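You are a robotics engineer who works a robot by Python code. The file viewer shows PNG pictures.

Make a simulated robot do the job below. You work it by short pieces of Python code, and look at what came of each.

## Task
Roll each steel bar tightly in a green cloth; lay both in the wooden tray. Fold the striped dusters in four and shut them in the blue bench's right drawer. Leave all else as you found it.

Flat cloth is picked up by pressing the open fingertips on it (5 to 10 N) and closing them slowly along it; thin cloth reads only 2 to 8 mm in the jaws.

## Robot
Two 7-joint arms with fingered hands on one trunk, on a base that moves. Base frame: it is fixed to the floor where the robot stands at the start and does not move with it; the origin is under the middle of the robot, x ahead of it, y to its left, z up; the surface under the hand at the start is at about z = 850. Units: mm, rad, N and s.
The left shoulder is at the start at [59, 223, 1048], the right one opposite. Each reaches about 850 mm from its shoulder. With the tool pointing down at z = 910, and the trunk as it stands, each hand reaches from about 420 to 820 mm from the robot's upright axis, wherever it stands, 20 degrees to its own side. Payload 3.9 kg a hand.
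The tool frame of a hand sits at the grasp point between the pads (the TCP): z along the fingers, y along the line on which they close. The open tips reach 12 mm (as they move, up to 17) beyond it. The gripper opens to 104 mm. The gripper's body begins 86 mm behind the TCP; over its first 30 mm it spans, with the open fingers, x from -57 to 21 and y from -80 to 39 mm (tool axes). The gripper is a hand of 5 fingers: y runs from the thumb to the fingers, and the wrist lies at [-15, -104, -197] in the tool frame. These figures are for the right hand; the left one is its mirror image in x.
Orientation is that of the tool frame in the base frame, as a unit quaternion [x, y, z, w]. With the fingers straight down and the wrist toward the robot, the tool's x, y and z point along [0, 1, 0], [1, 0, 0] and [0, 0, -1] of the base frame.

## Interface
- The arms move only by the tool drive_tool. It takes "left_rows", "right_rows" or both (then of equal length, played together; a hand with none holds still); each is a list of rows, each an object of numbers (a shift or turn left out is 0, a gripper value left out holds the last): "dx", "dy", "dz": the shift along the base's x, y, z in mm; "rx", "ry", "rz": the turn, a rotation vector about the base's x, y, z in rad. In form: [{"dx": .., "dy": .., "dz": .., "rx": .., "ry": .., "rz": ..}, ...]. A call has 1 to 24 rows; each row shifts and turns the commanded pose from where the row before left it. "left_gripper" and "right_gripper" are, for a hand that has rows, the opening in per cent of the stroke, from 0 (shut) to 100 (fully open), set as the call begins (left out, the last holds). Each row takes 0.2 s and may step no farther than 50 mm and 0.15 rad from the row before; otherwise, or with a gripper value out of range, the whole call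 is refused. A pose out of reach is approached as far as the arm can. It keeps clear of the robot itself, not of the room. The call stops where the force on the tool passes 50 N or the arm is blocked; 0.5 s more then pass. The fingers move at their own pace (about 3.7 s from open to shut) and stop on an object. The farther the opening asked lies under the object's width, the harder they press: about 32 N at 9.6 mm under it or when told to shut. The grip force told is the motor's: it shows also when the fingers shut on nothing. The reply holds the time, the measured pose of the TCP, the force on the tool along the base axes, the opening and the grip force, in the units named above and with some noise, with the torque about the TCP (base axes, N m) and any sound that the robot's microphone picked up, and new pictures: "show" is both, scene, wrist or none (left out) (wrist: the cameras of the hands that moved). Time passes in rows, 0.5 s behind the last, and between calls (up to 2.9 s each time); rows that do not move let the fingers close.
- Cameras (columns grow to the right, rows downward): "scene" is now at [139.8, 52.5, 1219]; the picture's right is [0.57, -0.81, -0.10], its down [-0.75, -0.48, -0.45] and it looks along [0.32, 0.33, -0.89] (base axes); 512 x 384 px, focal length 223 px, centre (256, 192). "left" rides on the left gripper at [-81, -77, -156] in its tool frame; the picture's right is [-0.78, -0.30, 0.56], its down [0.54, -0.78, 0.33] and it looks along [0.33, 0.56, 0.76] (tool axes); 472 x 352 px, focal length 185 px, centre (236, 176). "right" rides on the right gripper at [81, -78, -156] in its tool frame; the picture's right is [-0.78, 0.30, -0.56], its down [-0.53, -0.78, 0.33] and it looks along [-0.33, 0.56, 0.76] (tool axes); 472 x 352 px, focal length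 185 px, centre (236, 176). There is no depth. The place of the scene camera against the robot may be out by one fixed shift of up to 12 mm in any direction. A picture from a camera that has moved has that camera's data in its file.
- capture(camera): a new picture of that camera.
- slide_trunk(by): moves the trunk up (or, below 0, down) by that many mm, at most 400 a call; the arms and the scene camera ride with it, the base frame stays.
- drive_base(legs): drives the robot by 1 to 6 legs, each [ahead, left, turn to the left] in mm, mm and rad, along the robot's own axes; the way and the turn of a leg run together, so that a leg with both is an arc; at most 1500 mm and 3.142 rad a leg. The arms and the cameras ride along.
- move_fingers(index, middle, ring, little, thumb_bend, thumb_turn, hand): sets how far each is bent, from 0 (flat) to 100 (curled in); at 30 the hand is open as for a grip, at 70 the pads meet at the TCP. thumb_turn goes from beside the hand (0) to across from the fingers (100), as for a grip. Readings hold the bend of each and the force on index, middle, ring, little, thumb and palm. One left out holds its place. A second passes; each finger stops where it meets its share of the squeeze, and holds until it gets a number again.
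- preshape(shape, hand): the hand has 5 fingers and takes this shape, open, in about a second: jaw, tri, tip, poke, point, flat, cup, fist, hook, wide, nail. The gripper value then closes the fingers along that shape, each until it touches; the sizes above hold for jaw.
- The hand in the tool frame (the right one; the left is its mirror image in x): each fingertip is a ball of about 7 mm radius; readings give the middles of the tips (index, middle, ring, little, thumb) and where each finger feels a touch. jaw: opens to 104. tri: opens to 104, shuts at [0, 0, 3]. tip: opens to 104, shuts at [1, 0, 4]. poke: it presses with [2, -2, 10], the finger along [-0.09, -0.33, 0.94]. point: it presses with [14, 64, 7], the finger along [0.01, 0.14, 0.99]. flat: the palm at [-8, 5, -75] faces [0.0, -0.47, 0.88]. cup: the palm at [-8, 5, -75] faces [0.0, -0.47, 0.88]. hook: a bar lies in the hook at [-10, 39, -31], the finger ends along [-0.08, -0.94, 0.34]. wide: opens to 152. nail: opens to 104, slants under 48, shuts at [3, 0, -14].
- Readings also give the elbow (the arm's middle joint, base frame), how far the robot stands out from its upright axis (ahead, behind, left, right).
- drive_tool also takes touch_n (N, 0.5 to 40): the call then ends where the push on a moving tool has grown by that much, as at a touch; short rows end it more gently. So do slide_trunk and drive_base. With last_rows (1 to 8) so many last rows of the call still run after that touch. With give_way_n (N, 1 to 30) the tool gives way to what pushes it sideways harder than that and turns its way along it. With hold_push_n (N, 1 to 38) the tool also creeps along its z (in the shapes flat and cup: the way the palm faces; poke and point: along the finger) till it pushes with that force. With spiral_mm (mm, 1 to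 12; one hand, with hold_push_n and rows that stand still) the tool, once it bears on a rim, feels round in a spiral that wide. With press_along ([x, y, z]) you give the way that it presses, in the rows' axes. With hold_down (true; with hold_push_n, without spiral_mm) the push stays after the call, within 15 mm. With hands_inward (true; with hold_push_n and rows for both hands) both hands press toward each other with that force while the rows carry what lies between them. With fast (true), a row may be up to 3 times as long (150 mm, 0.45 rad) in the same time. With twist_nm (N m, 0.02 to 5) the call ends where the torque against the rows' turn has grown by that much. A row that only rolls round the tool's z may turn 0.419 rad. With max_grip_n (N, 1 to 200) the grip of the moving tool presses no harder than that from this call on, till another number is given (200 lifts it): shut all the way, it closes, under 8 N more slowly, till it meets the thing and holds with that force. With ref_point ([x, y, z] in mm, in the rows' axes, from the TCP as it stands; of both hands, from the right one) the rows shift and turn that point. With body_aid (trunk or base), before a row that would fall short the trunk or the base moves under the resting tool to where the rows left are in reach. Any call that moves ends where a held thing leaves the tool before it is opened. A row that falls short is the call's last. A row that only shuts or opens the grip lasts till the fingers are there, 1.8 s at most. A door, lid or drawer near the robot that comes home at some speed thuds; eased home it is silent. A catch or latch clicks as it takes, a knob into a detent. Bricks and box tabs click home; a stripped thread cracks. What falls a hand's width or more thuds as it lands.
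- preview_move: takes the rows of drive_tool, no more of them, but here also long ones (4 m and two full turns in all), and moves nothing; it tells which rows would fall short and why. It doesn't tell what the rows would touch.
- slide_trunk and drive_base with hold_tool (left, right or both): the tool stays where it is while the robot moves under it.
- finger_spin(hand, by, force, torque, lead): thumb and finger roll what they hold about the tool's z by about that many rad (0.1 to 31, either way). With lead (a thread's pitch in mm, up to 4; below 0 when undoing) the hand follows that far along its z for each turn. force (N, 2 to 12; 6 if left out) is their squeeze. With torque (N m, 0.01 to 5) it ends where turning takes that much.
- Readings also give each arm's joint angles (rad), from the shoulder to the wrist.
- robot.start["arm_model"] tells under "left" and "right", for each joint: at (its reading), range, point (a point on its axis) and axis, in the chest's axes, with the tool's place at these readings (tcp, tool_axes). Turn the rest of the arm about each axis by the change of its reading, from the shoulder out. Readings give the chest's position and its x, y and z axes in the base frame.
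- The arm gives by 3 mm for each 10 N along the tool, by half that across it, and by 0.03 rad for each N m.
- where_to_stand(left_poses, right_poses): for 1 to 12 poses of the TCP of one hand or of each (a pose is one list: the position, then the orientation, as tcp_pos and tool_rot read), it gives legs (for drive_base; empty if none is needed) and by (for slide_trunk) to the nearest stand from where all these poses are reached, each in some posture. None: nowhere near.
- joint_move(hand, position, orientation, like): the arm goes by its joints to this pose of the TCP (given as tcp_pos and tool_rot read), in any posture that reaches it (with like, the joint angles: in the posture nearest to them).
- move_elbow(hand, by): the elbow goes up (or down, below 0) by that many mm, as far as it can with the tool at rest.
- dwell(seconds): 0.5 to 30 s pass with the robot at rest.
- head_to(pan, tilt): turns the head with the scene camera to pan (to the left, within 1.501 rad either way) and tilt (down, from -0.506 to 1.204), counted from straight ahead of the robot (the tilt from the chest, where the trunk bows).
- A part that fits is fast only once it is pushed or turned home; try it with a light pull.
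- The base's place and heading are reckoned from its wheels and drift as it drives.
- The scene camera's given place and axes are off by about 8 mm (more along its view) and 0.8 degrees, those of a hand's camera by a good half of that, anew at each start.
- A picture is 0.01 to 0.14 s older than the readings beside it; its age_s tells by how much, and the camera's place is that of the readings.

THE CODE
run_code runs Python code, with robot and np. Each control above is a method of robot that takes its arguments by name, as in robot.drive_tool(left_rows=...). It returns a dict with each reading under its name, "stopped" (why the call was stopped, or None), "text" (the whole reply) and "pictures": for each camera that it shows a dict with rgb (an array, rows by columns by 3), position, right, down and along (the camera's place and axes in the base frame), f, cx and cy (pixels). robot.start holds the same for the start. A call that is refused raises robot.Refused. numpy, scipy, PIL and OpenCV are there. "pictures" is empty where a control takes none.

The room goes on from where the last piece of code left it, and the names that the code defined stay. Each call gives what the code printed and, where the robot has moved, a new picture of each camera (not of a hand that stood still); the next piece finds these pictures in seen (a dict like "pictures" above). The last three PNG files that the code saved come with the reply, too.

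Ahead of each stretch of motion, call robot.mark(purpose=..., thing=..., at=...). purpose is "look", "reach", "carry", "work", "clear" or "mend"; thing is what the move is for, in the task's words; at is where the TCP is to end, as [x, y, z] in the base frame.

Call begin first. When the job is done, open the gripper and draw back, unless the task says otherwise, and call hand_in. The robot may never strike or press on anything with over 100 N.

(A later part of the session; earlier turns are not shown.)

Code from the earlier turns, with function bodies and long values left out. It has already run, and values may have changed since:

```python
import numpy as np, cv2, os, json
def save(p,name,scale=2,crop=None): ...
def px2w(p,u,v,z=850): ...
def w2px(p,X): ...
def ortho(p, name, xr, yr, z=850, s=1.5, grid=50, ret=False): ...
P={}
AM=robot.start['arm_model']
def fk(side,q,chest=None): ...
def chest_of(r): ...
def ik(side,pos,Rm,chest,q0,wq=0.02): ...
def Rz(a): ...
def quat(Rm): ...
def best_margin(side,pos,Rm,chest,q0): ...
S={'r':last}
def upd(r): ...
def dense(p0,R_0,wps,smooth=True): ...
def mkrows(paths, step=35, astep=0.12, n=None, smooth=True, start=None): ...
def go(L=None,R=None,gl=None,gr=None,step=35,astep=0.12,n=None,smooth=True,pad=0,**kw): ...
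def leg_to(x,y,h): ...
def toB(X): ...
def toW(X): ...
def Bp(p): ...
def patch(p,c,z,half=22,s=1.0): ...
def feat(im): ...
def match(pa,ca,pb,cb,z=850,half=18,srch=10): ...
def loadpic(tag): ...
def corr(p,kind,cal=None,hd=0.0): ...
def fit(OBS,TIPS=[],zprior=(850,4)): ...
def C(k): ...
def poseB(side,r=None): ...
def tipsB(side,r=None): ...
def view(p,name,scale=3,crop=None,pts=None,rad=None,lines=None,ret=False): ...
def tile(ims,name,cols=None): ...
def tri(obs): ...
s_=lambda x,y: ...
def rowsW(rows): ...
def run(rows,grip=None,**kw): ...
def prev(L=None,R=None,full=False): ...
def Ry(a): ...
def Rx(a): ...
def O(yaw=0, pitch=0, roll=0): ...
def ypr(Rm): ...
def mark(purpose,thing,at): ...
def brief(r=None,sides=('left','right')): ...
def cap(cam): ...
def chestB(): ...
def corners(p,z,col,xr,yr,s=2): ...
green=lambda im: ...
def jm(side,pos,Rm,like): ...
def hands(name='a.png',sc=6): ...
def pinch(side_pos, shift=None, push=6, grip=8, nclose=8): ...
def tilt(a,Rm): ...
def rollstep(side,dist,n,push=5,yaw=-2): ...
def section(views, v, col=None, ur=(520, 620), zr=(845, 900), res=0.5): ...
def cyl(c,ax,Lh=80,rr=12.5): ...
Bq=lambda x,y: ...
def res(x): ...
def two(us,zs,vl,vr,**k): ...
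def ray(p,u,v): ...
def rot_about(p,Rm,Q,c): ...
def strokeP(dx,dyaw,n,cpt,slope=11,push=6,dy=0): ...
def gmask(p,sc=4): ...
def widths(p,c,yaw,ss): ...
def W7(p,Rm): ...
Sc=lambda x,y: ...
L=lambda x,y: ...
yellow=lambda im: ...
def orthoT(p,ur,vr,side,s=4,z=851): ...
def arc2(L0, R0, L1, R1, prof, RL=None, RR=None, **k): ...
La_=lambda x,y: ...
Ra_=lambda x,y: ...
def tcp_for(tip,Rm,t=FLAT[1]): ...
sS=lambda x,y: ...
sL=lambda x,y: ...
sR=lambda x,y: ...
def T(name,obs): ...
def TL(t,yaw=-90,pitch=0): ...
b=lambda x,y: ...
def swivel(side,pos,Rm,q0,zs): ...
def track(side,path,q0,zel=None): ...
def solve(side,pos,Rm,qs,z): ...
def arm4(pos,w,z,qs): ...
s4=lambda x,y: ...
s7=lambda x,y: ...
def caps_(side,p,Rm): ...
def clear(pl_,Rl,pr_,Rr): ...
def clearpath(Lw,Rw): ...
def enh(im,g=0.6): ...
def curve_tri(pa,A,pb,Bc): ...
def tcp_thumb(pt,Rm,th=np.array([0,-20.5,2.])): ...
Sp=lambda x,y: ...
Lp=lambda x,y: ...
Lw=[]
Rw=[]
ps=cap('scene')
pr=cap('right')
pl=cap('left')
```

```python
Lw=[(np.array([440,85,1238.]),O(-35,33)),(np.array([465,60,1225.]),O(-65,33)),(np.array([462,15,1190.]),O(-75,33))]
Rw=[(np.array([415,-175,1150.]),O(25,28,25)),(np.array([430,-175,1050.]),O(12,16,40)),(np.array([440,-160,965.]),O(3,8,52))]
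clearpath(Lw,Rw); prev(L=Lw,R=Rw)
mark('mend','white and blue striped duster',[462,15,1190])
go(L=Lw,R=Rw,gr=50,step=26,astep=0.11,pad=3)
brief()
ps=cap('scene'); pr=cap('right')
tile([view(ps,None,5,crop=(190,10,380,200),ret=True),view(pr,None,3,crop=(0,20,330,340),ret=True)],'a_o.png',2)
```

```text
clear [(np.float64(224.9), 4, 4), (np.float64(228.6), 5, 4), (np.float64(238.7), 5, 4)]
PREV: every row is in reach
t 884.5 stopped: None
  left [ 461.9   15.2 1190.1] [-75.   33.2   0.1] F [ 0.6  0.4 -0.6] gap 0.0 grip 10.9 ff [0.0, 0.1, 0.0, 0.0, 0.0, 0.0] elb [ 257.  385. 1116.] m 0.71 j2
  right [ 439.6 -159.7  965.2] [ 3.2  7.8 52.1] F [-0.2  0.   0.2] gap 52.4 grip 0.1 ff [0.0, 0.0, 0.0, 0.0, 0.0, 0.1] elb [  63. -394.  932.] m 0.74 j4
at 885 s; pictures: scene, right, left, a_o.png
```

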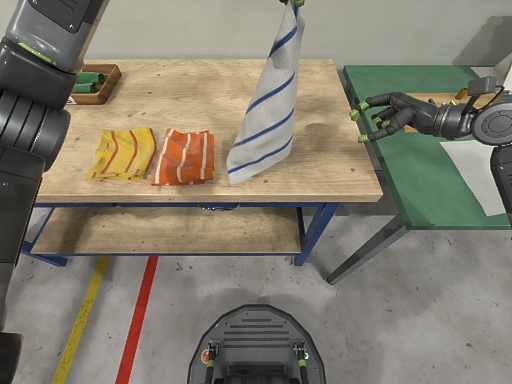

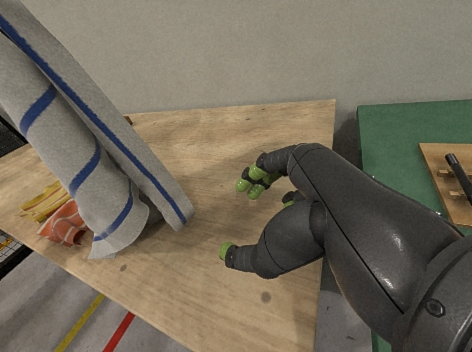

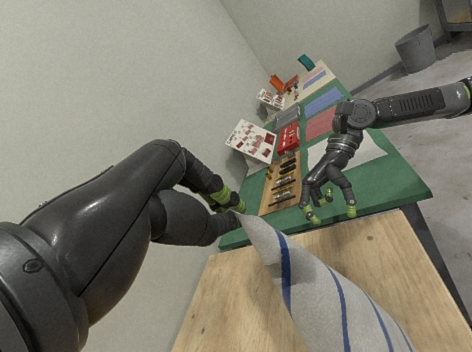

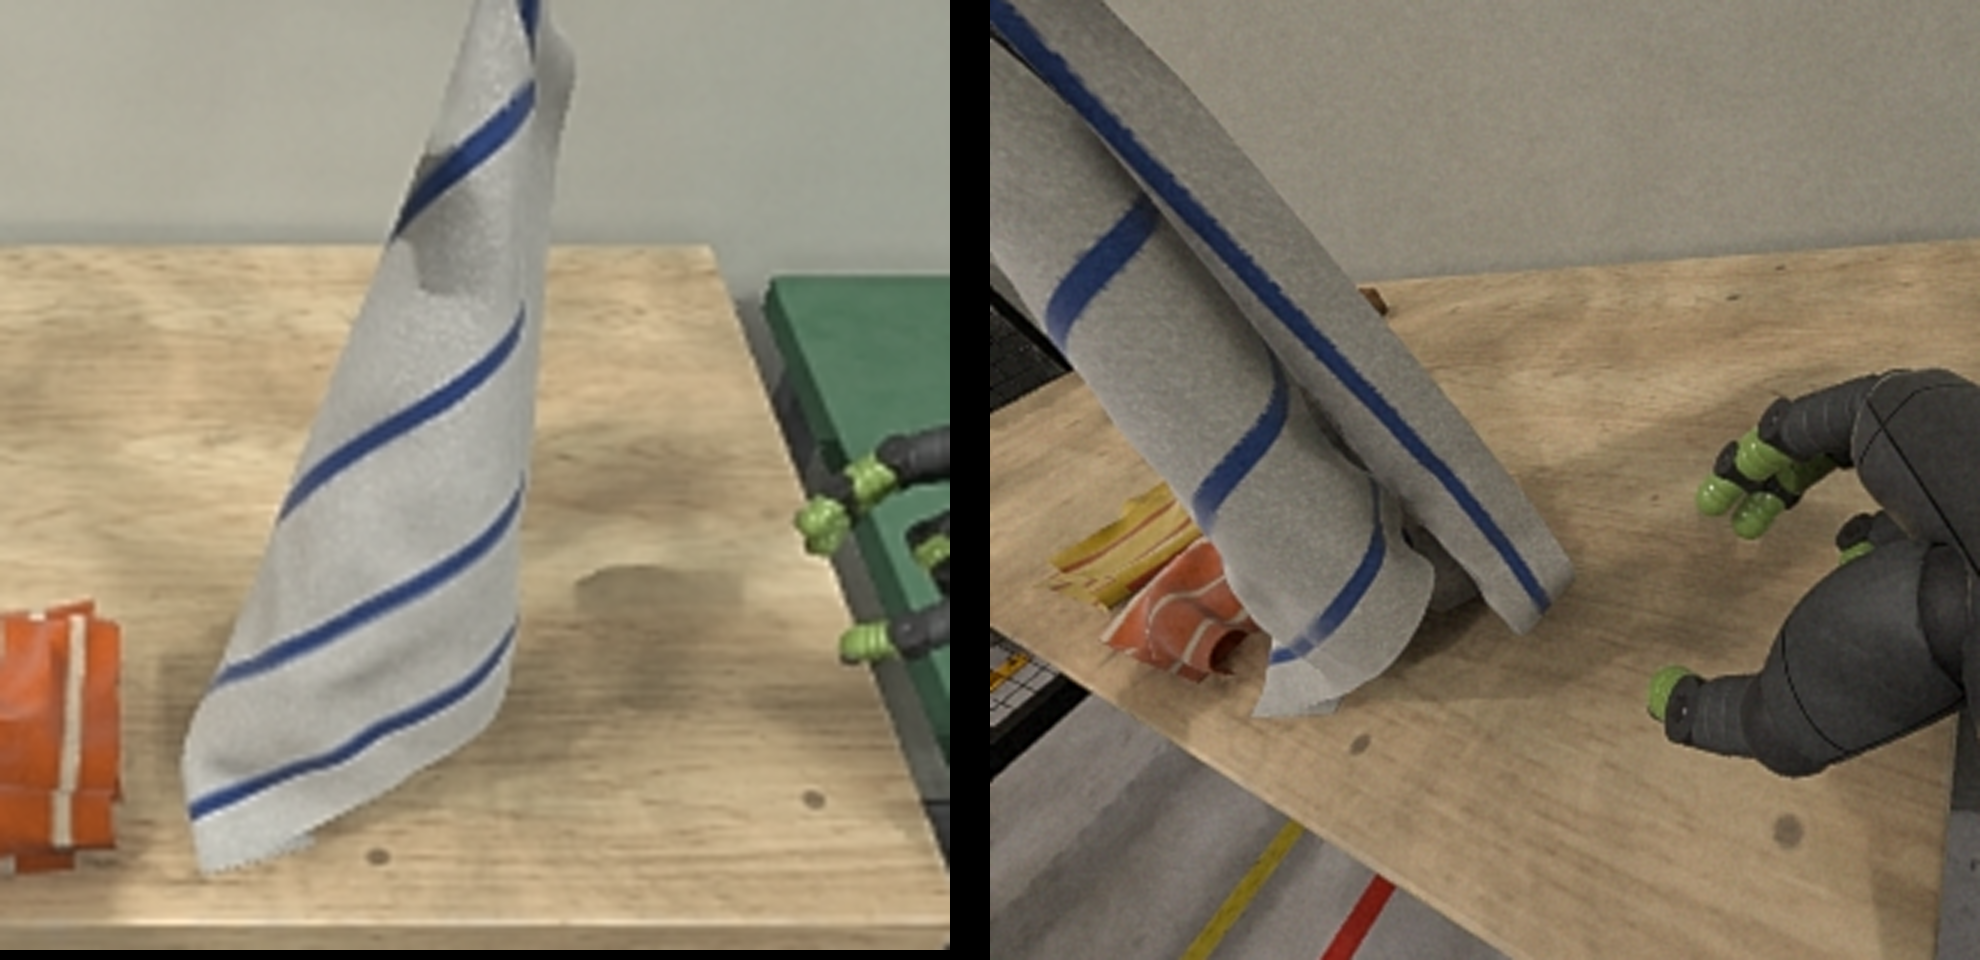

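```python
Lw=[(np.array([480,20,1250.]),TL(35,-83,18)),(np.array([500,25,1300.]),TL(85,-90,0))]
prev(L=Lw)
go(L=Lw,step=26,astep=0.13,pad=3)
brief(); print(S['r']['left_fingertips'])
ps=cap('scene'); pr=cap('right')
tile([view(ps,None,5,crop=(190,0,380,190),ret=True),view(pr,None,3,crop=(0,0,330,320),ret=True)],'a_o.png',2)
```

```text
PREV: every row is in reach
t 888.5 stopped: None
  left [ 499.7   24.9 1299.9] [-90.3   0.   85. ] F [ 0.9  0.3 -0.9] gap 0.0 grip 11.3 ff [0.0, 0.0, 0.1, 0.1, 0.0, 0.0] elb [ 244.  394. 1192.] m 0.75 j2
  right [ 439.5 -159.6  965.4] [ 3.1  7.9 52. ] F [-0.1 -0.1 -0.1] gap 52.4 grip 0.0 ff [0.0, 0.0, 0.1, 0.0, 0.1, 0.0] elb [  63. -395.  931.] m 0.74 j4
[[-8.6, 1.4, 4.5], [9.2, -0.4, 4.4], [24.6, -5.1, -65.2], [38.1, -4.8, -70.4], [0.3, -7.8, 3.5]]
at 890 s; pictures: scene, left, a_o.png
```

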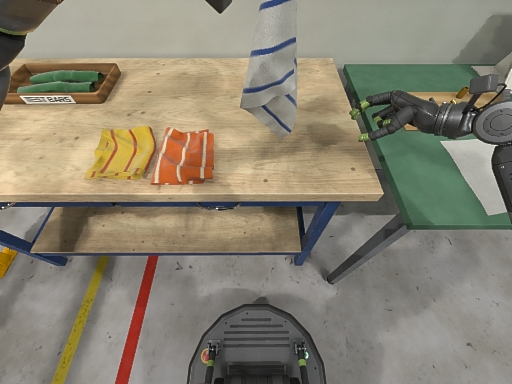

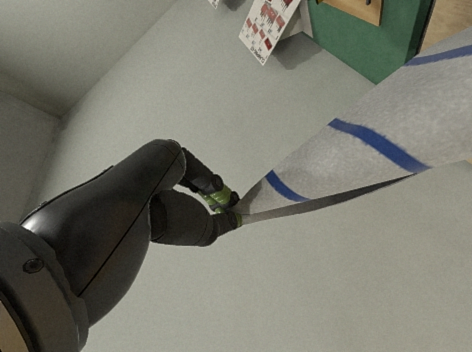

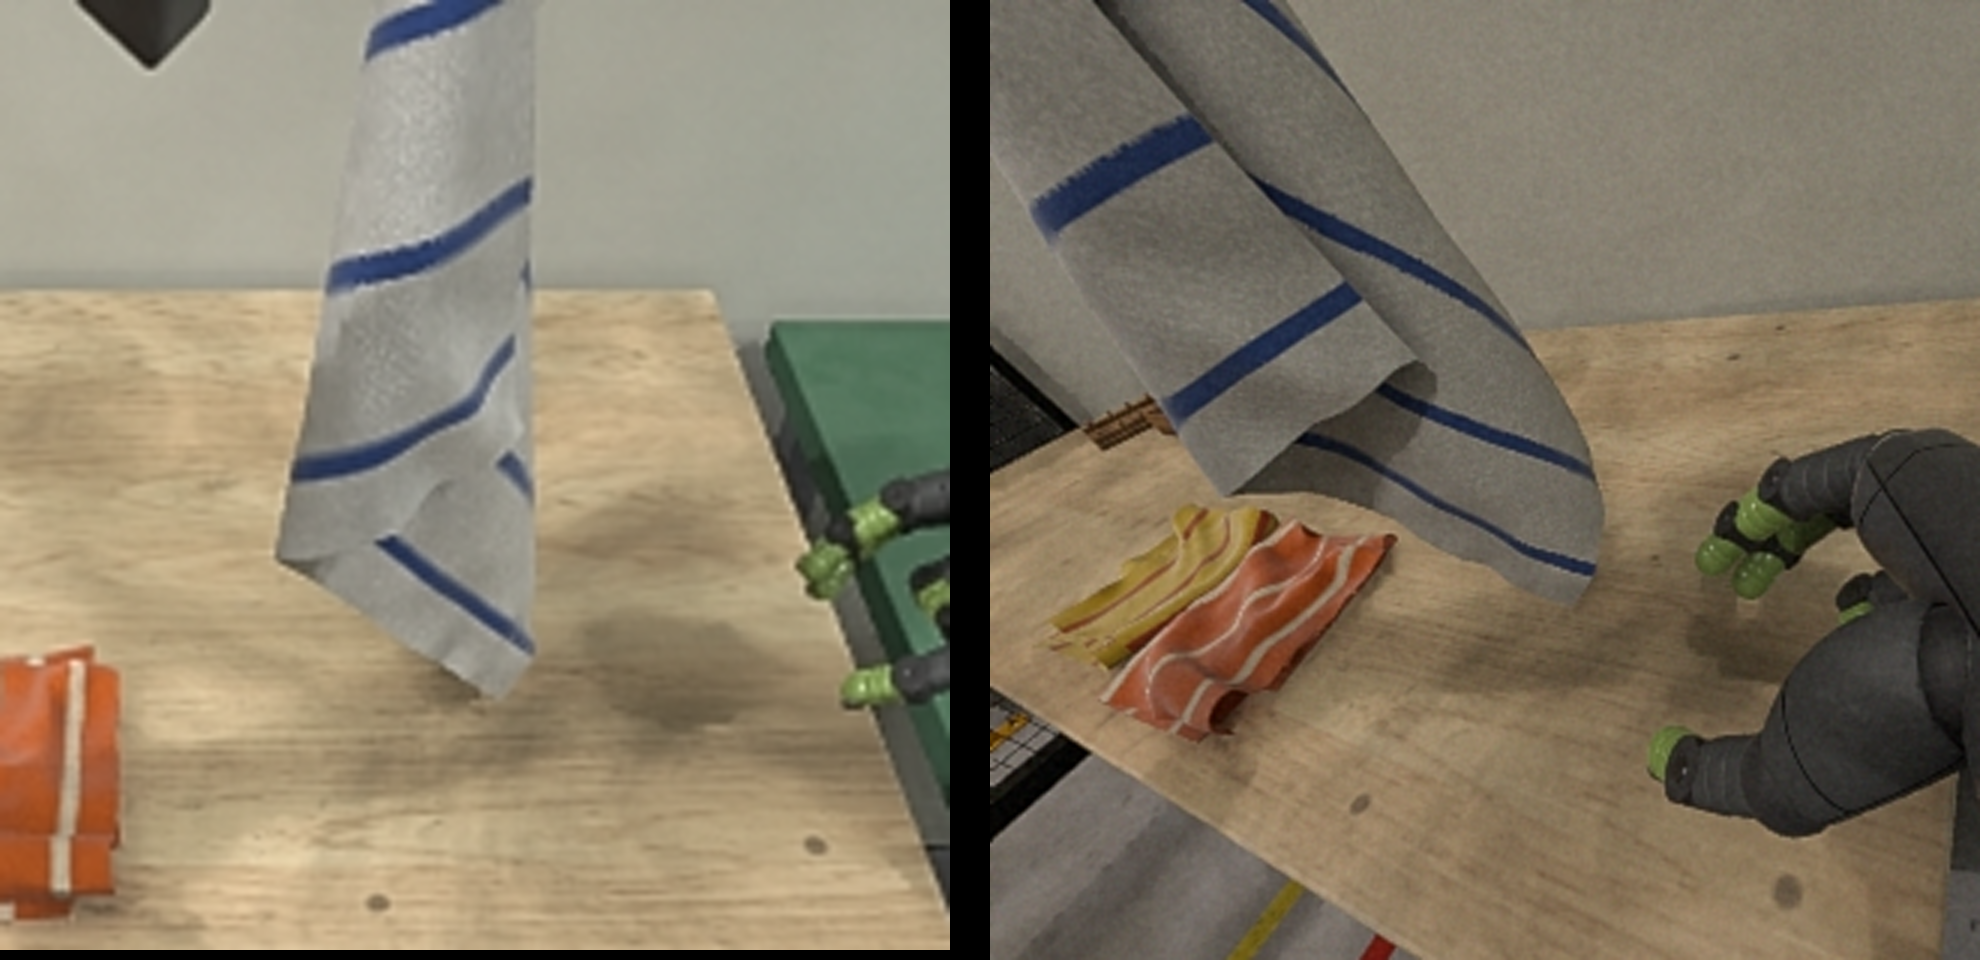

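```python
ps=cap('scene'); pr=cap('right'); P['bh_r2']=pr
tile([enh(view(ps,None,12,crop=(235,40,315,120),ret=True),1.4),enh(view(pr,None,8,crop=(70,60,190,180),ret=True),0.9)],'b1.png',2)
print(pr['position'].round())
```

```text
[ 346. -233. 1114.]
at 894 s; pictures: b1.png
```

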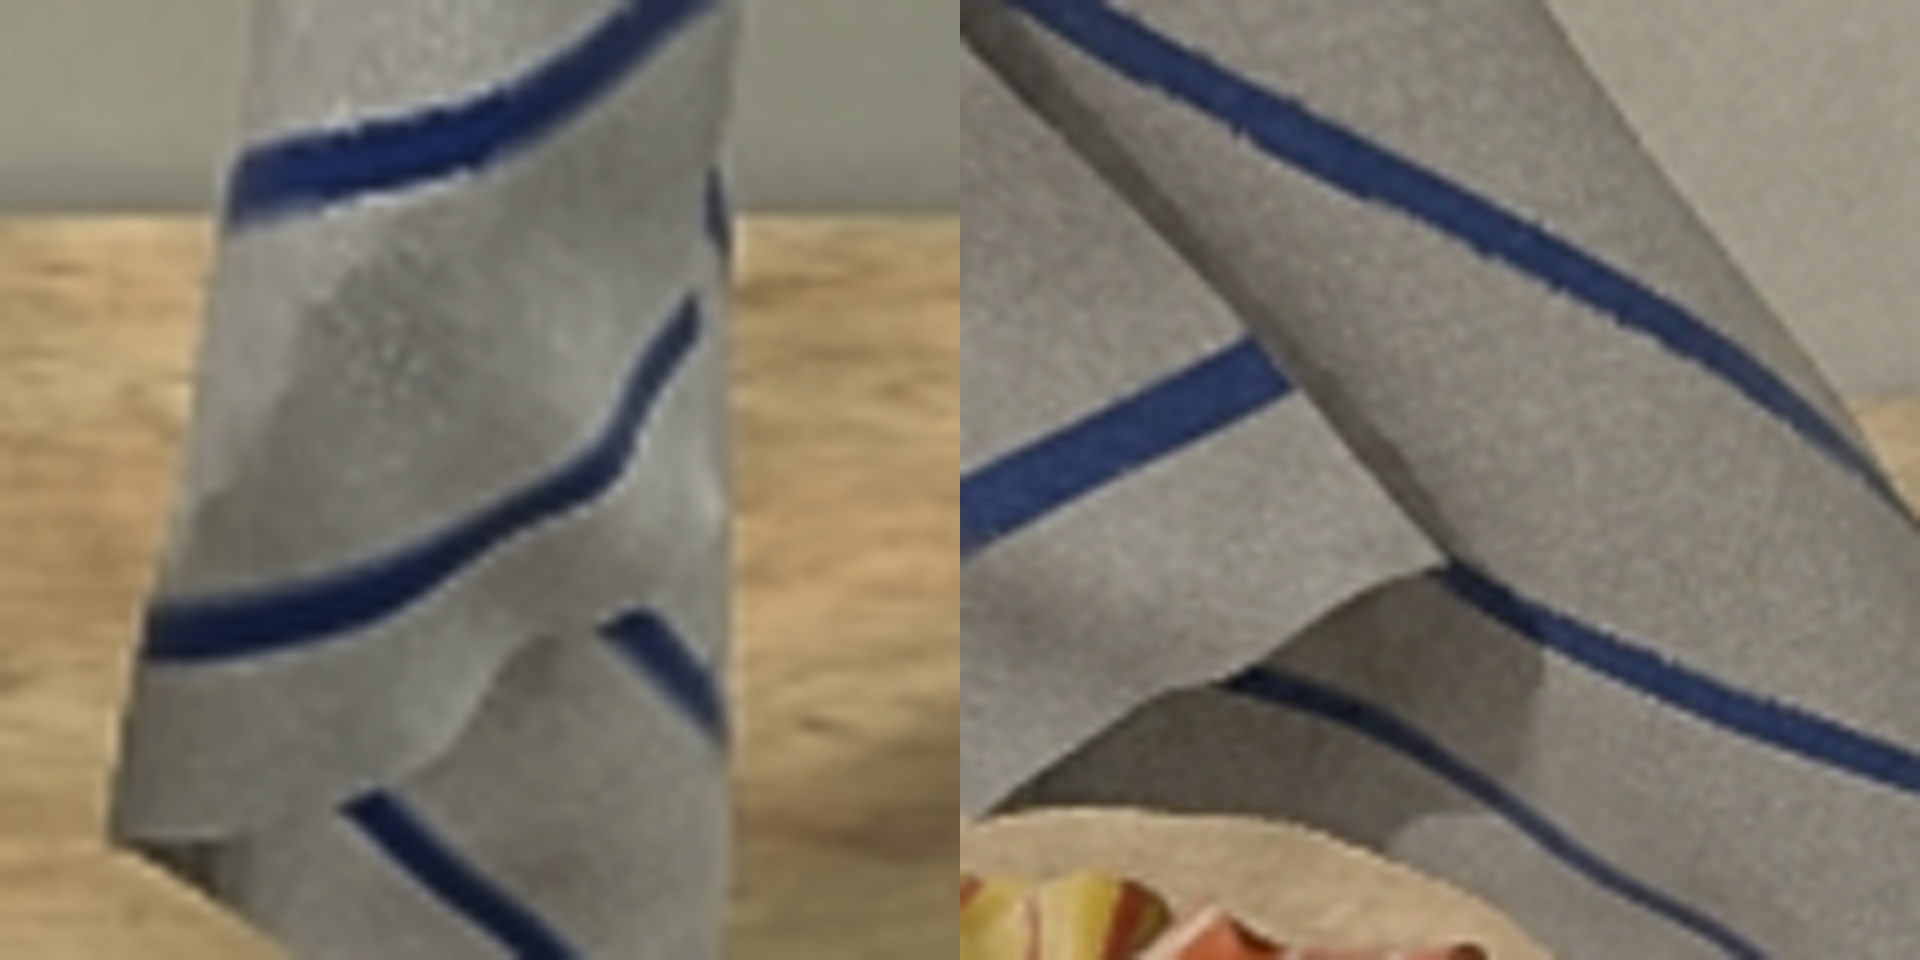

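View /workdir/runs/start0/b1.png

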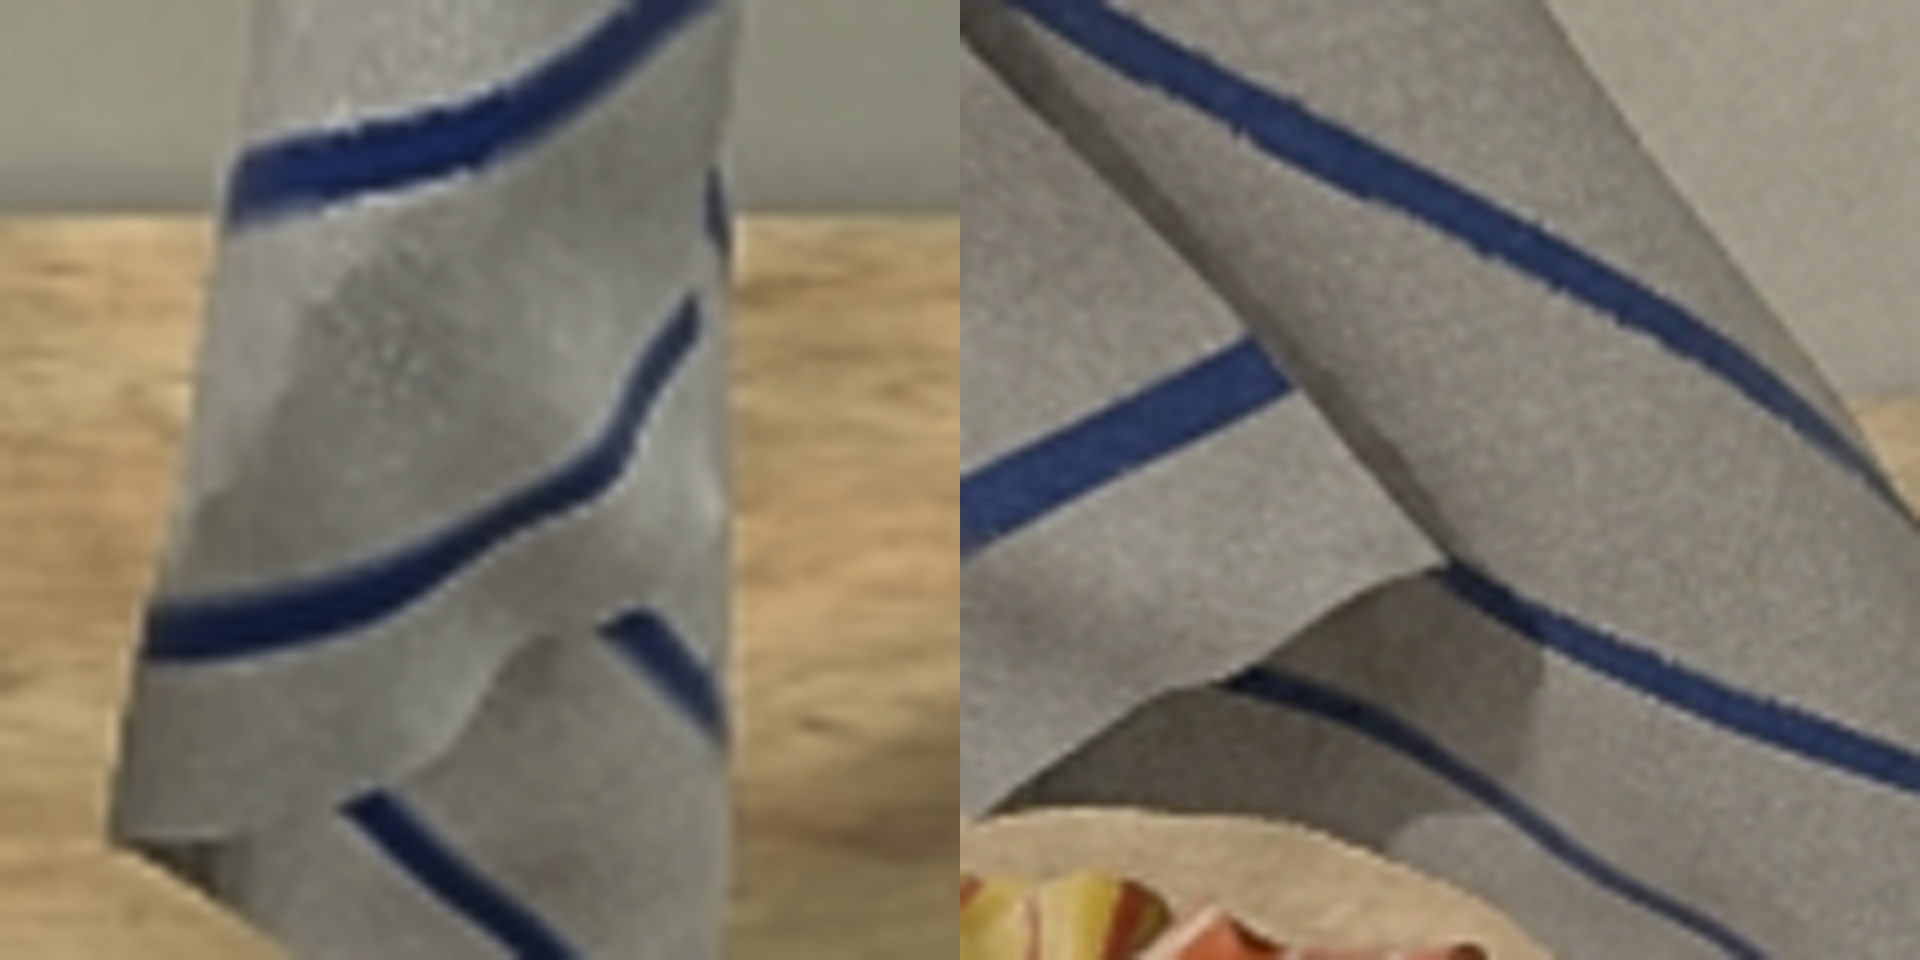

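```python
Sp=lambda x,y:(235+x/12,40+y/12); Rp=lambda x,y:(70+(x-960)/8,60+y/8)
T('C2',[(ps,Sp(725,525)),(pr,Rp(1450,568))])
T('s1 end',[(ps,Sp(695,310)),(pr,Rp(1275,362))])
T('fold pt',[(ps,(190+277/5,557/5)),(P['bh_r2'],((1228-990)/3,495/3))])
T('low',[(ps,(190+497/5,700/5)),(P['bh_r2'],((1575-990)/3,605/3))])
Lw=[(np.array([497,22,1255.]),None),(np.array([455,0,1225.]),None)]
Rw=[(np.array([430,-160,965.]),None),(np.array([420,-135,960.]),O(8,8,55))]
prev(L=Lw,R=Rw)
go(L=Lw,R=Rw,step=12,pad=5)
brief()
ps=cap('scene'); pr=cap('right')
tile([enh(view(ps,None,8,crop=(220,50,340,170),ret=True),1.3),enh(view(pr,None,5,crop=(80,80,272,272),ret=True),.9)],'a_o.png',2)
```

```text
C2 [ 482.7   -9.  1038.2] [[-0.1, 1.2], [-0.2, -2.0]]
s1 end [ 484.6    1.3 1072.8] [[-0.3, 2.2], [-0.6, -3.5]]
fold pt [ 443.2   97.6 1002.1] [[-0.0, -0.1], [0.0, 0.1]]
low [502.3 -18.3 868.7] [[-0.3, -1.5], [0.2, 2.3]]
PREV: every row is in reach
t 898.9 stopped: None
  left [ 456.1    0.  1225.3] [-90.3   0.   84.9] F [ 0.9  0.  -0.8] gap 0.0 grip 10.5 ff [0.1, 0.0, 0.0, 0.0, 0.0, 0.0] elb [ 255.  389. 1147.] m 0.61 j4
  right [ 419.8 -134.6  959.9] [ 8.   7.9 55. ] F [-0.1 -0.1  0.1] gap 52.4 grip 0.1 ff [0.0, 0.1, 0.1, 0.0, 0.1, 0.0] elb [  60. -388.  919.] m 0.71 j4
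at 900 s; pictures: scene, right, left, a_o.png
```

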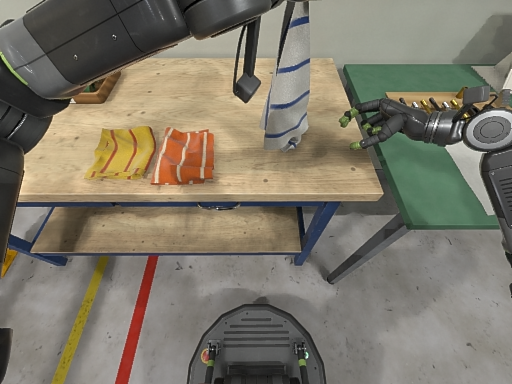

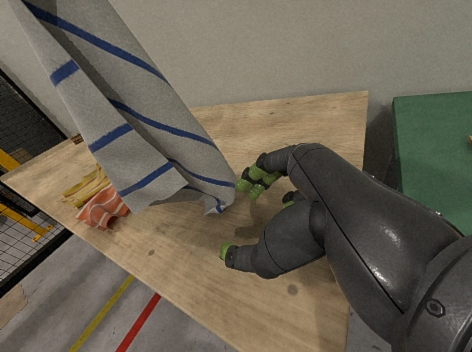

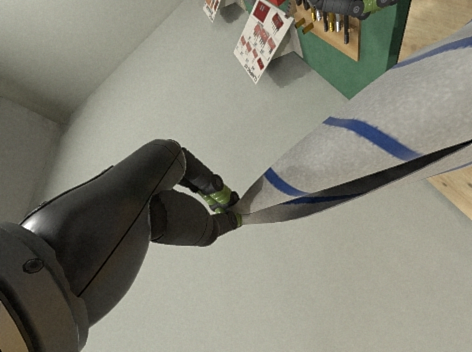

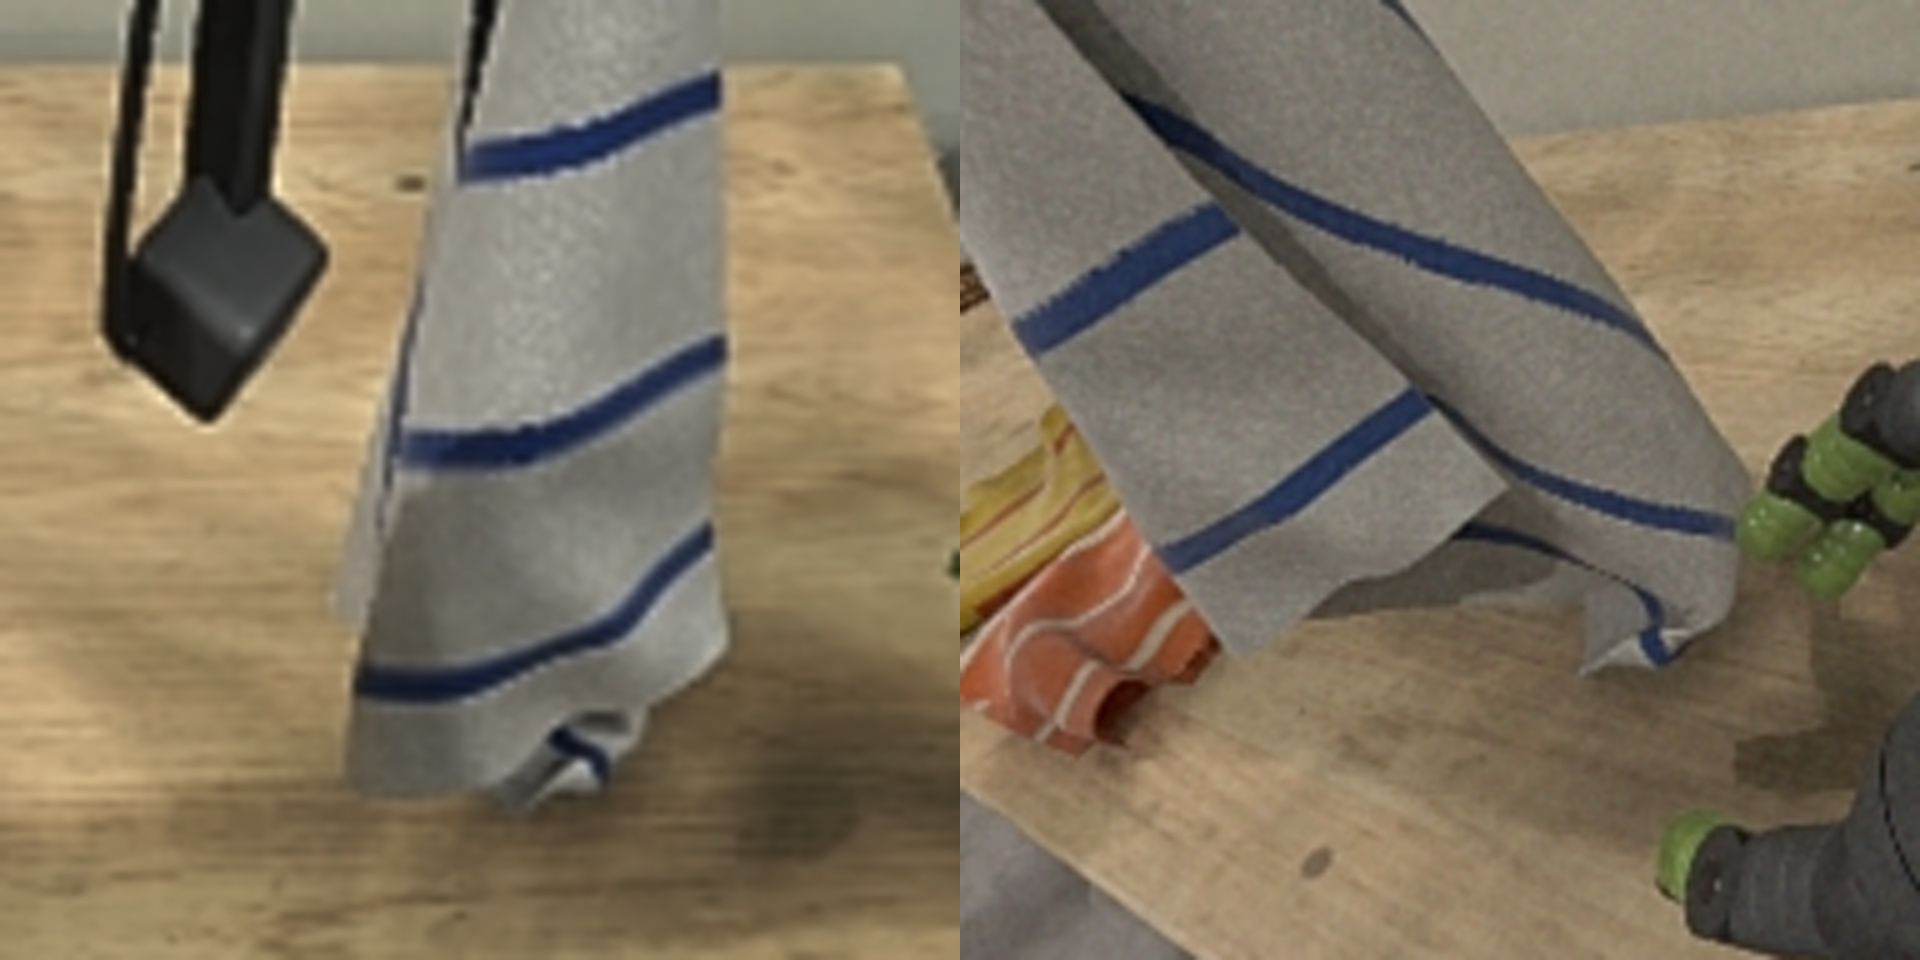

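```python
Sp=lambda x,y:(220+x/8,50+y/8); Rp=lambda x,y:(80+(x-960)/5,80+y/5)
T('C2',[(ps,Sp(728,650)),(pr,Rp(1508,488))])
T('s1 end',[(ps,Sp(712,533)),(pr,Rp(1423,397))])
T('s2 end',[(ps,Sp(725,349)),(pr,Rp(1228,213))])
T('s1 bend',[(ps,Sp(618,625)),(pr,Rp(1275,507))])
T('low',[(ps,Sp(520,812)),(pr,Rp(1580,676))])
for q in [(1735,530),(1650,340),(1560,495),(1480,450)]:
    d=ray(pr,*Rp(*q)); print(q,[ (pr['position']+d*(v-pr['position'][1])/d[1]).round() for v in (-30,-10,10)])
ps=cap('scene'); pr=cap('right')
tile([enh(view(ps,None,8,crop=(220,50,340,170),ret=True),1.3),enh(view(pr,None,5,crop=(80,80,272,272),ret=True),.9)],'b1.png',2)
```

```text
C2 [438.7 -50.9 964. ] [[-0.3, -4.6], [-0.1, 8.0]]
s1 end [440.6 -40.7 997.2] [[0.0, -2.7], [0.1, 4.6]]
s2 end [ 431.8  -31.8 1054.1] [[0.2, -1.5], [0.2, 2.8]]
s1 bend [408.5 -12.6 989.2] [[-0.1, -1.4], [0.1, 2.3]]
low [460.3  -5.5 857.9] [[0.2, 0.7], [-0.1, -1.0]]
(1735, 530) [array([540., -30., 858.]), array([561., -10., 832.]), array([582.,  10., 807.])]
(1650, 340) [array([535., -30., 954.]), array([556., -10., 938.]), array([577.,  10., 922.])]
(1560, 495) [array([473., -30., 940.]), array([487., -10., 923.]), array([501.,  10., 906.])]
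(1480, 450) [array([457., -30., 972.]), array([469., -10., 959.]), array([482.,  10., 945.])]
at 902 s; pictures: b1.png
```

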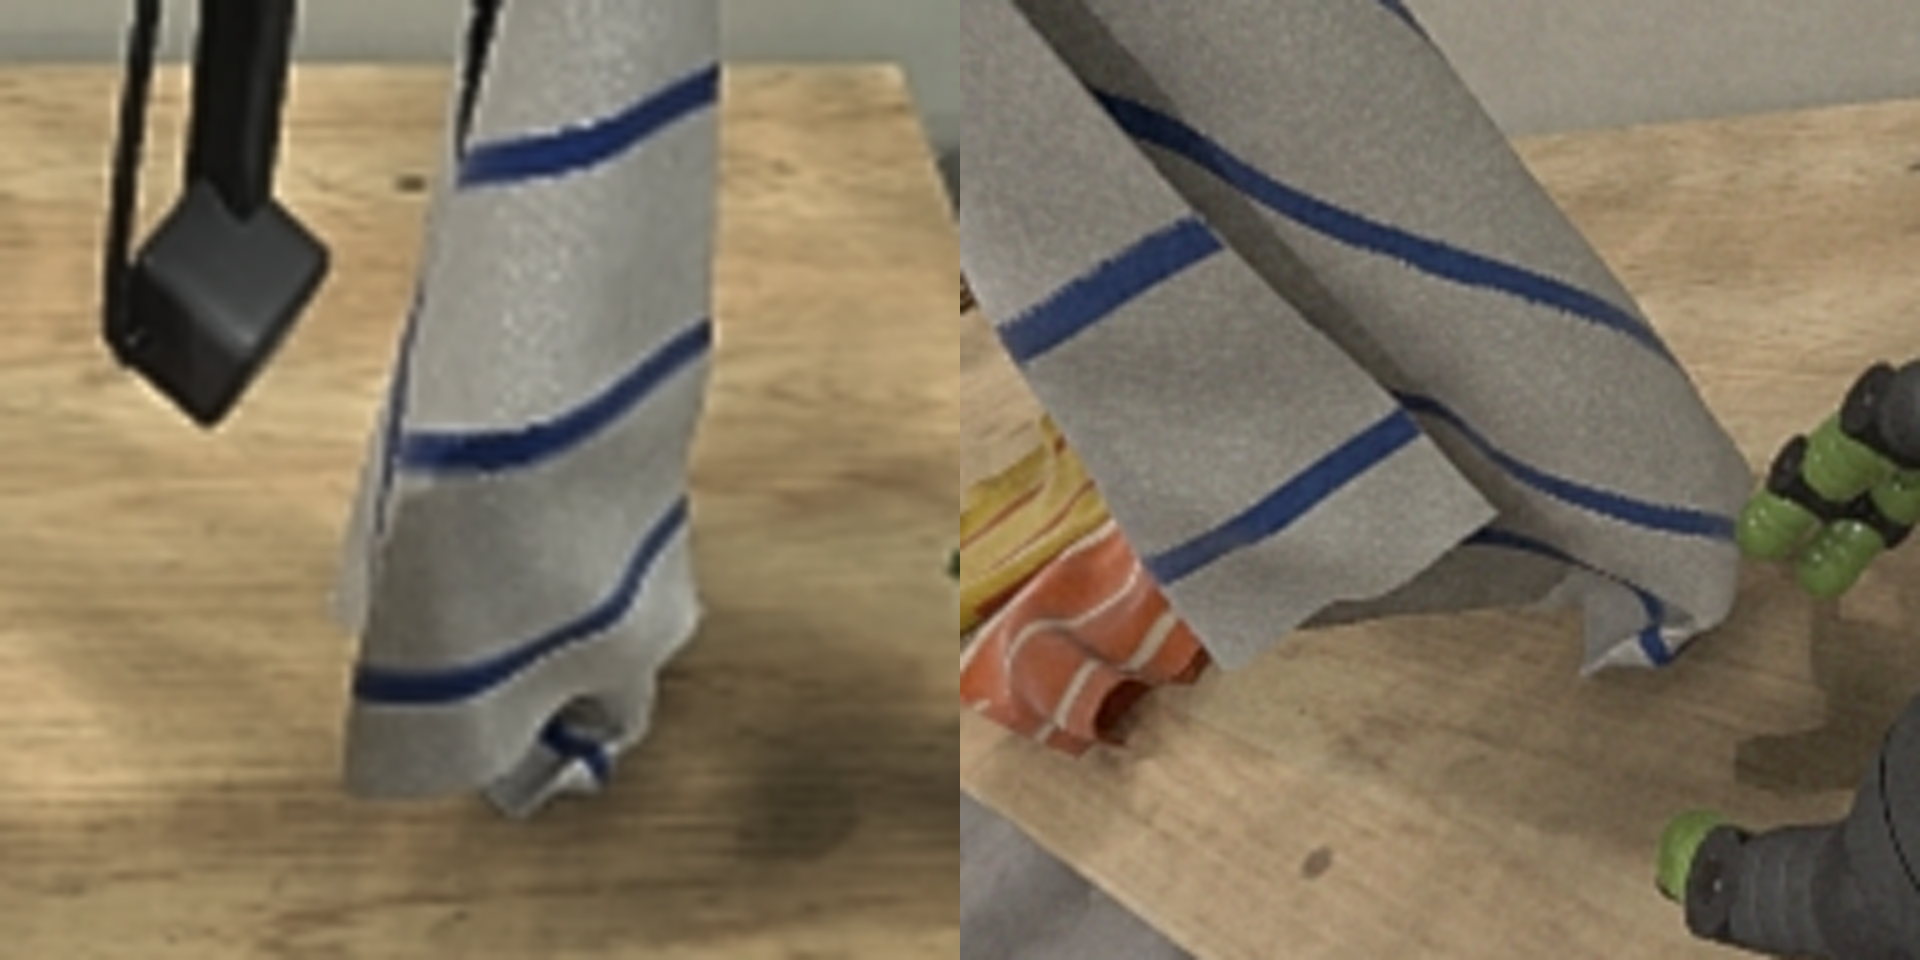

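View /workdir/runs/start0/b1.png

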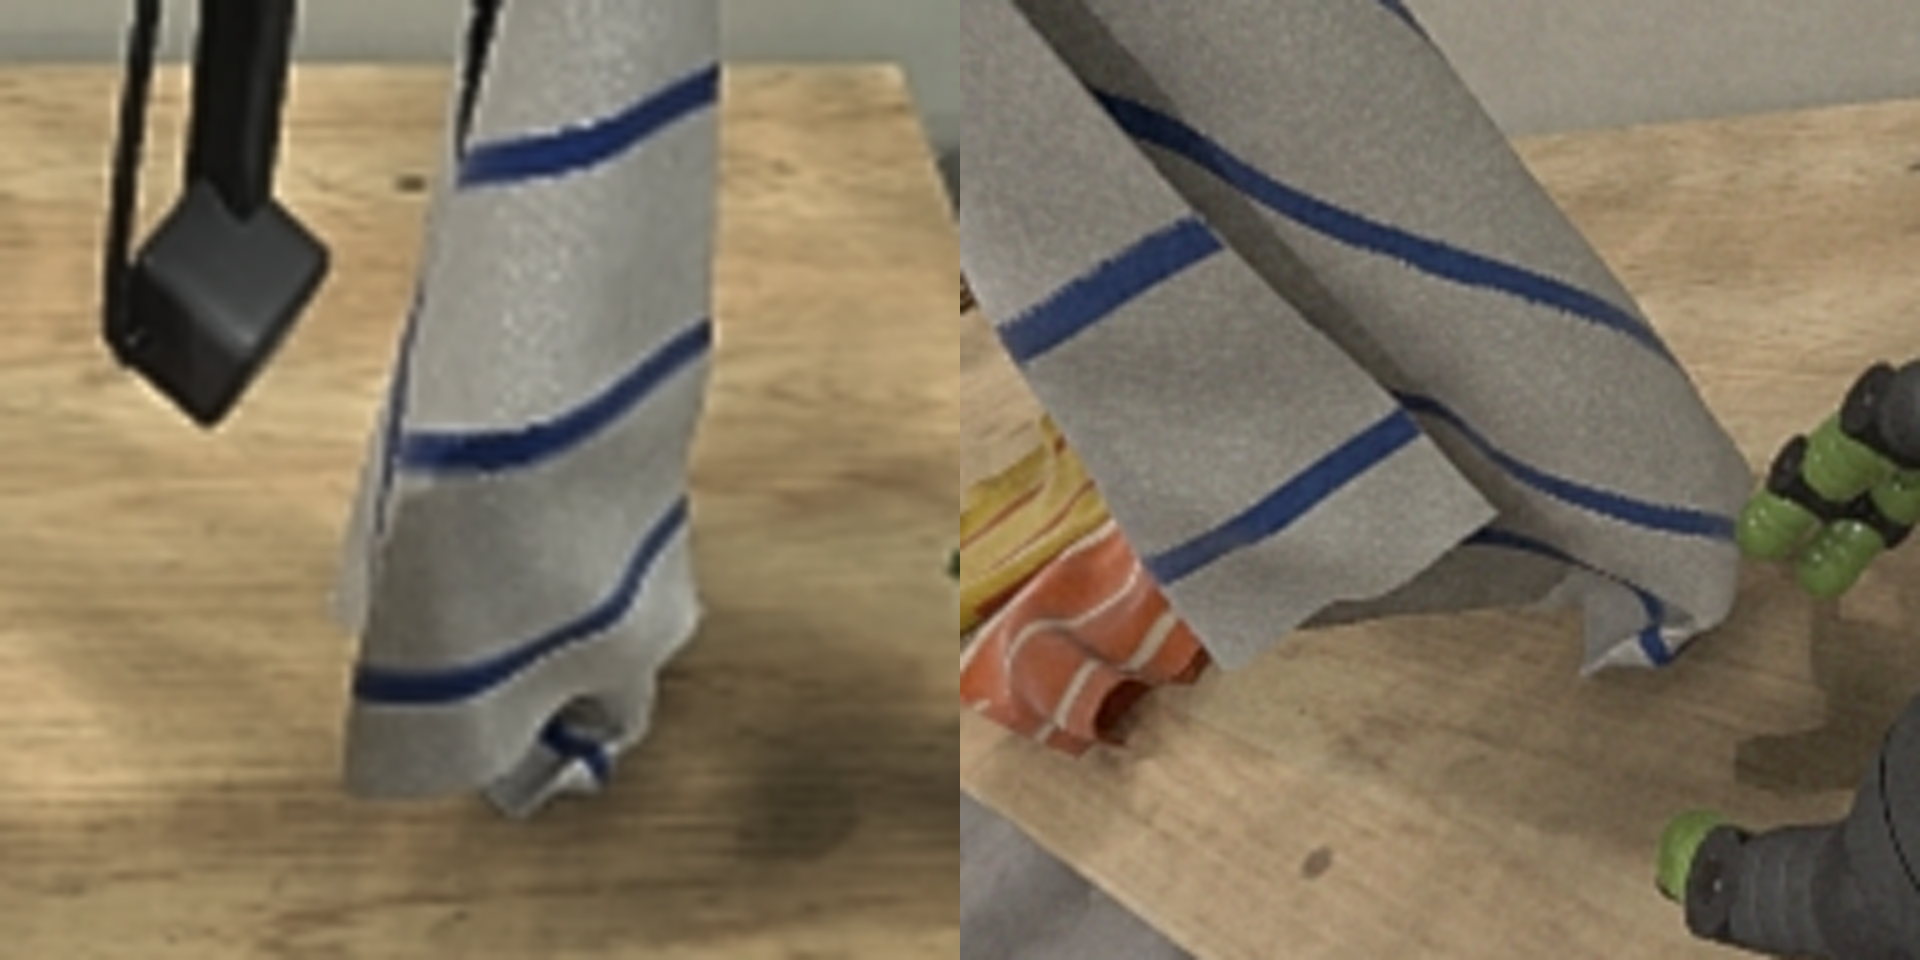

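```python
upd(robot.dwell(seconds=4))
B_=[]
for k in range(4): B_.append((cap('scene'),cap('right')))
tile([enh(view(a,None,6,crop=(250,80,330,160),ret=True),1.3) for a,b in B_]+[view(b,None,4,crop=(110,110,230,230),ret=True) for a,b in B_],'b1.png',4)
```

```text
at 906 s; pictures: scene, b1.png
```

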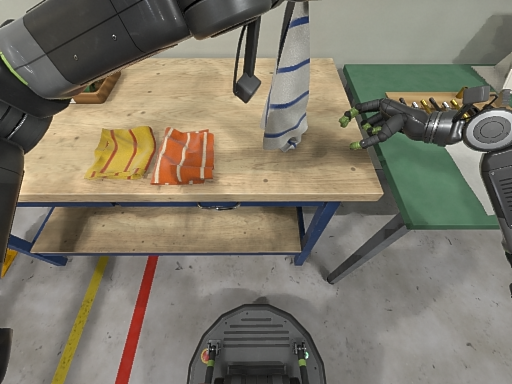

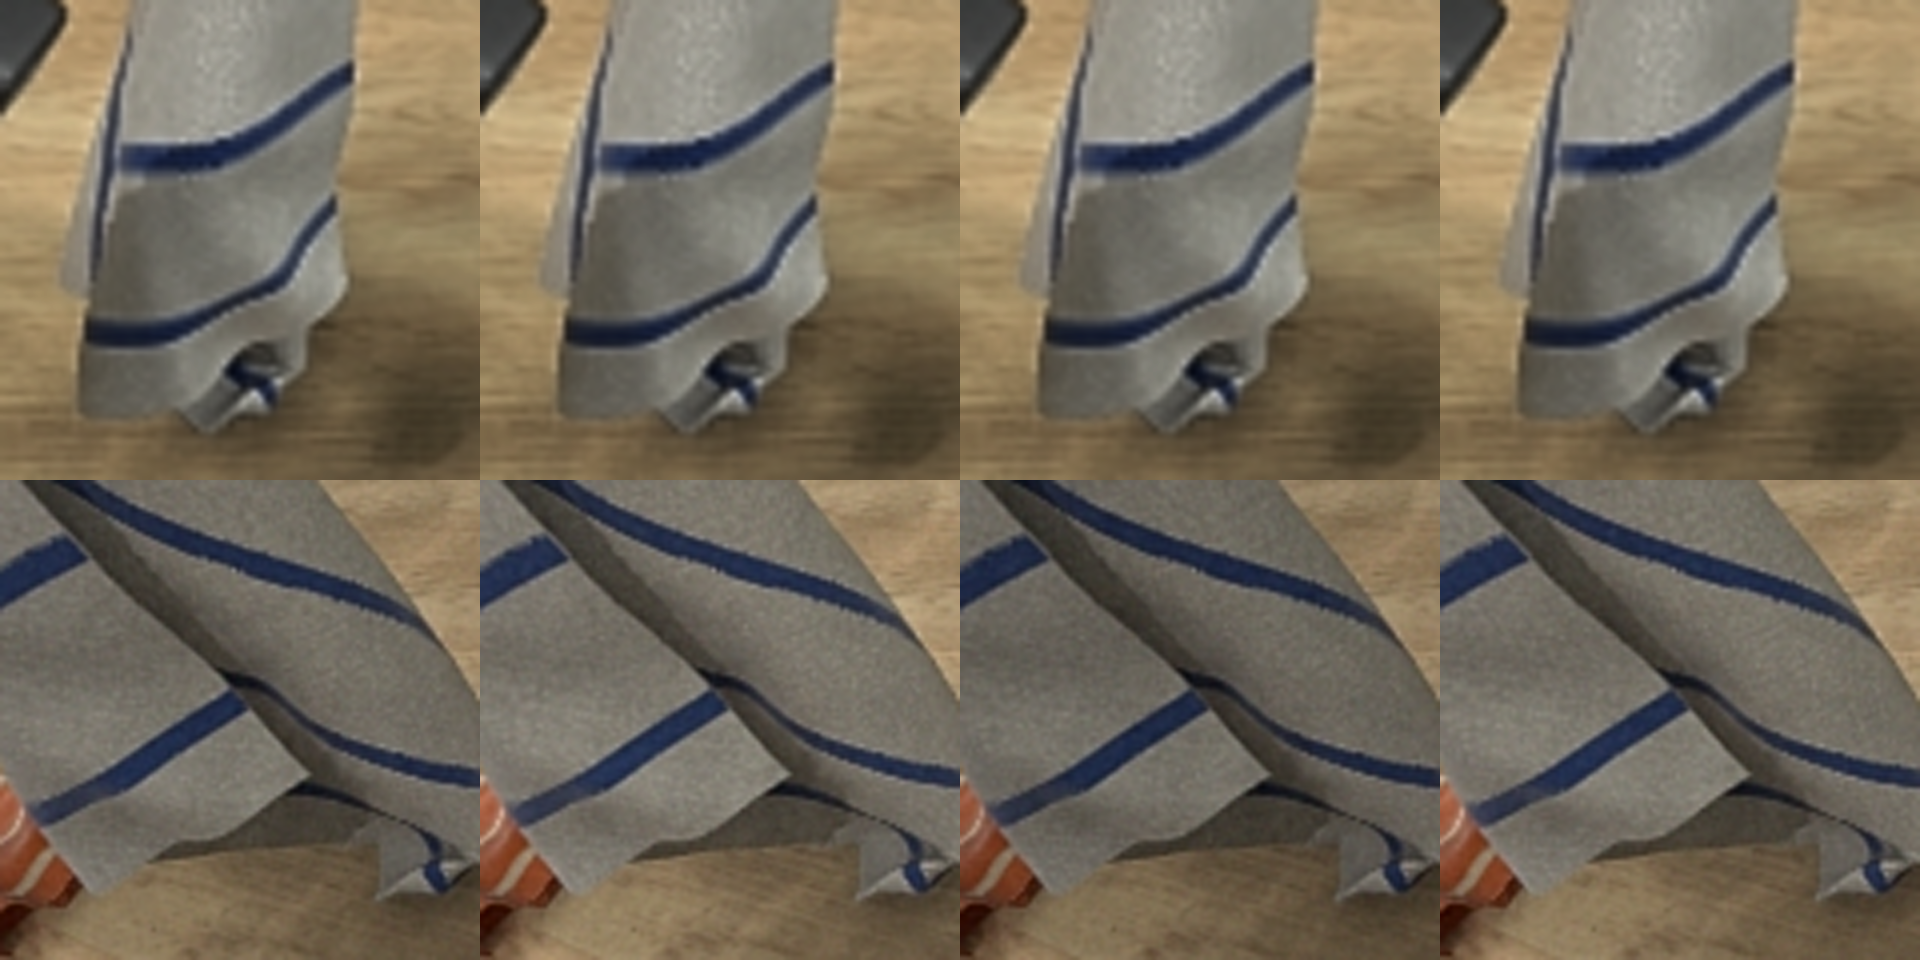

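```python
ps,pr=B_[0]
Sp=lambda x,y:(250+x/6,80+y/6); Rp=lambda x,y:(110+x/4,110+(y-480)/4)
T('C2',[(ps,Sp(348,283)),(pr,Rp(310,775))])
T('s1 end',[(ps,Sp(335,203)),(pr,Rp(240,700))])
T('s2 end',[(ps,Sp(352,73)),(pr,Rp(78,546))])
T('s1 bend',[(ps,Sp(283,275)),(pr,Rp(130,770))])
T('edge bend',[(ps,Sp(300,335)),(pr,Rp(225,835))])
```

```text
C2 [440.3 -45.  962.8] [[-0.1, -0.6], [0.0, 1.0]]
s1 end [441.1 -34.1 995.8] [[0.0, 0.5], [-0.0, -0.8]]
s2 end [ 429.8  -27.1 1054.7] [[-0.0, 0.3], [-0.0, -0.5]]
s1 bend [409.  -12.6 991.1] [[0.0, 0.1], [-0.0, -0.1]]
edge bend [414.9 -24.7 958. ] [[0.0, 0.0], [-0.0, -0.1]]
at 906 s; pictures: none, as the robot has not moved
```

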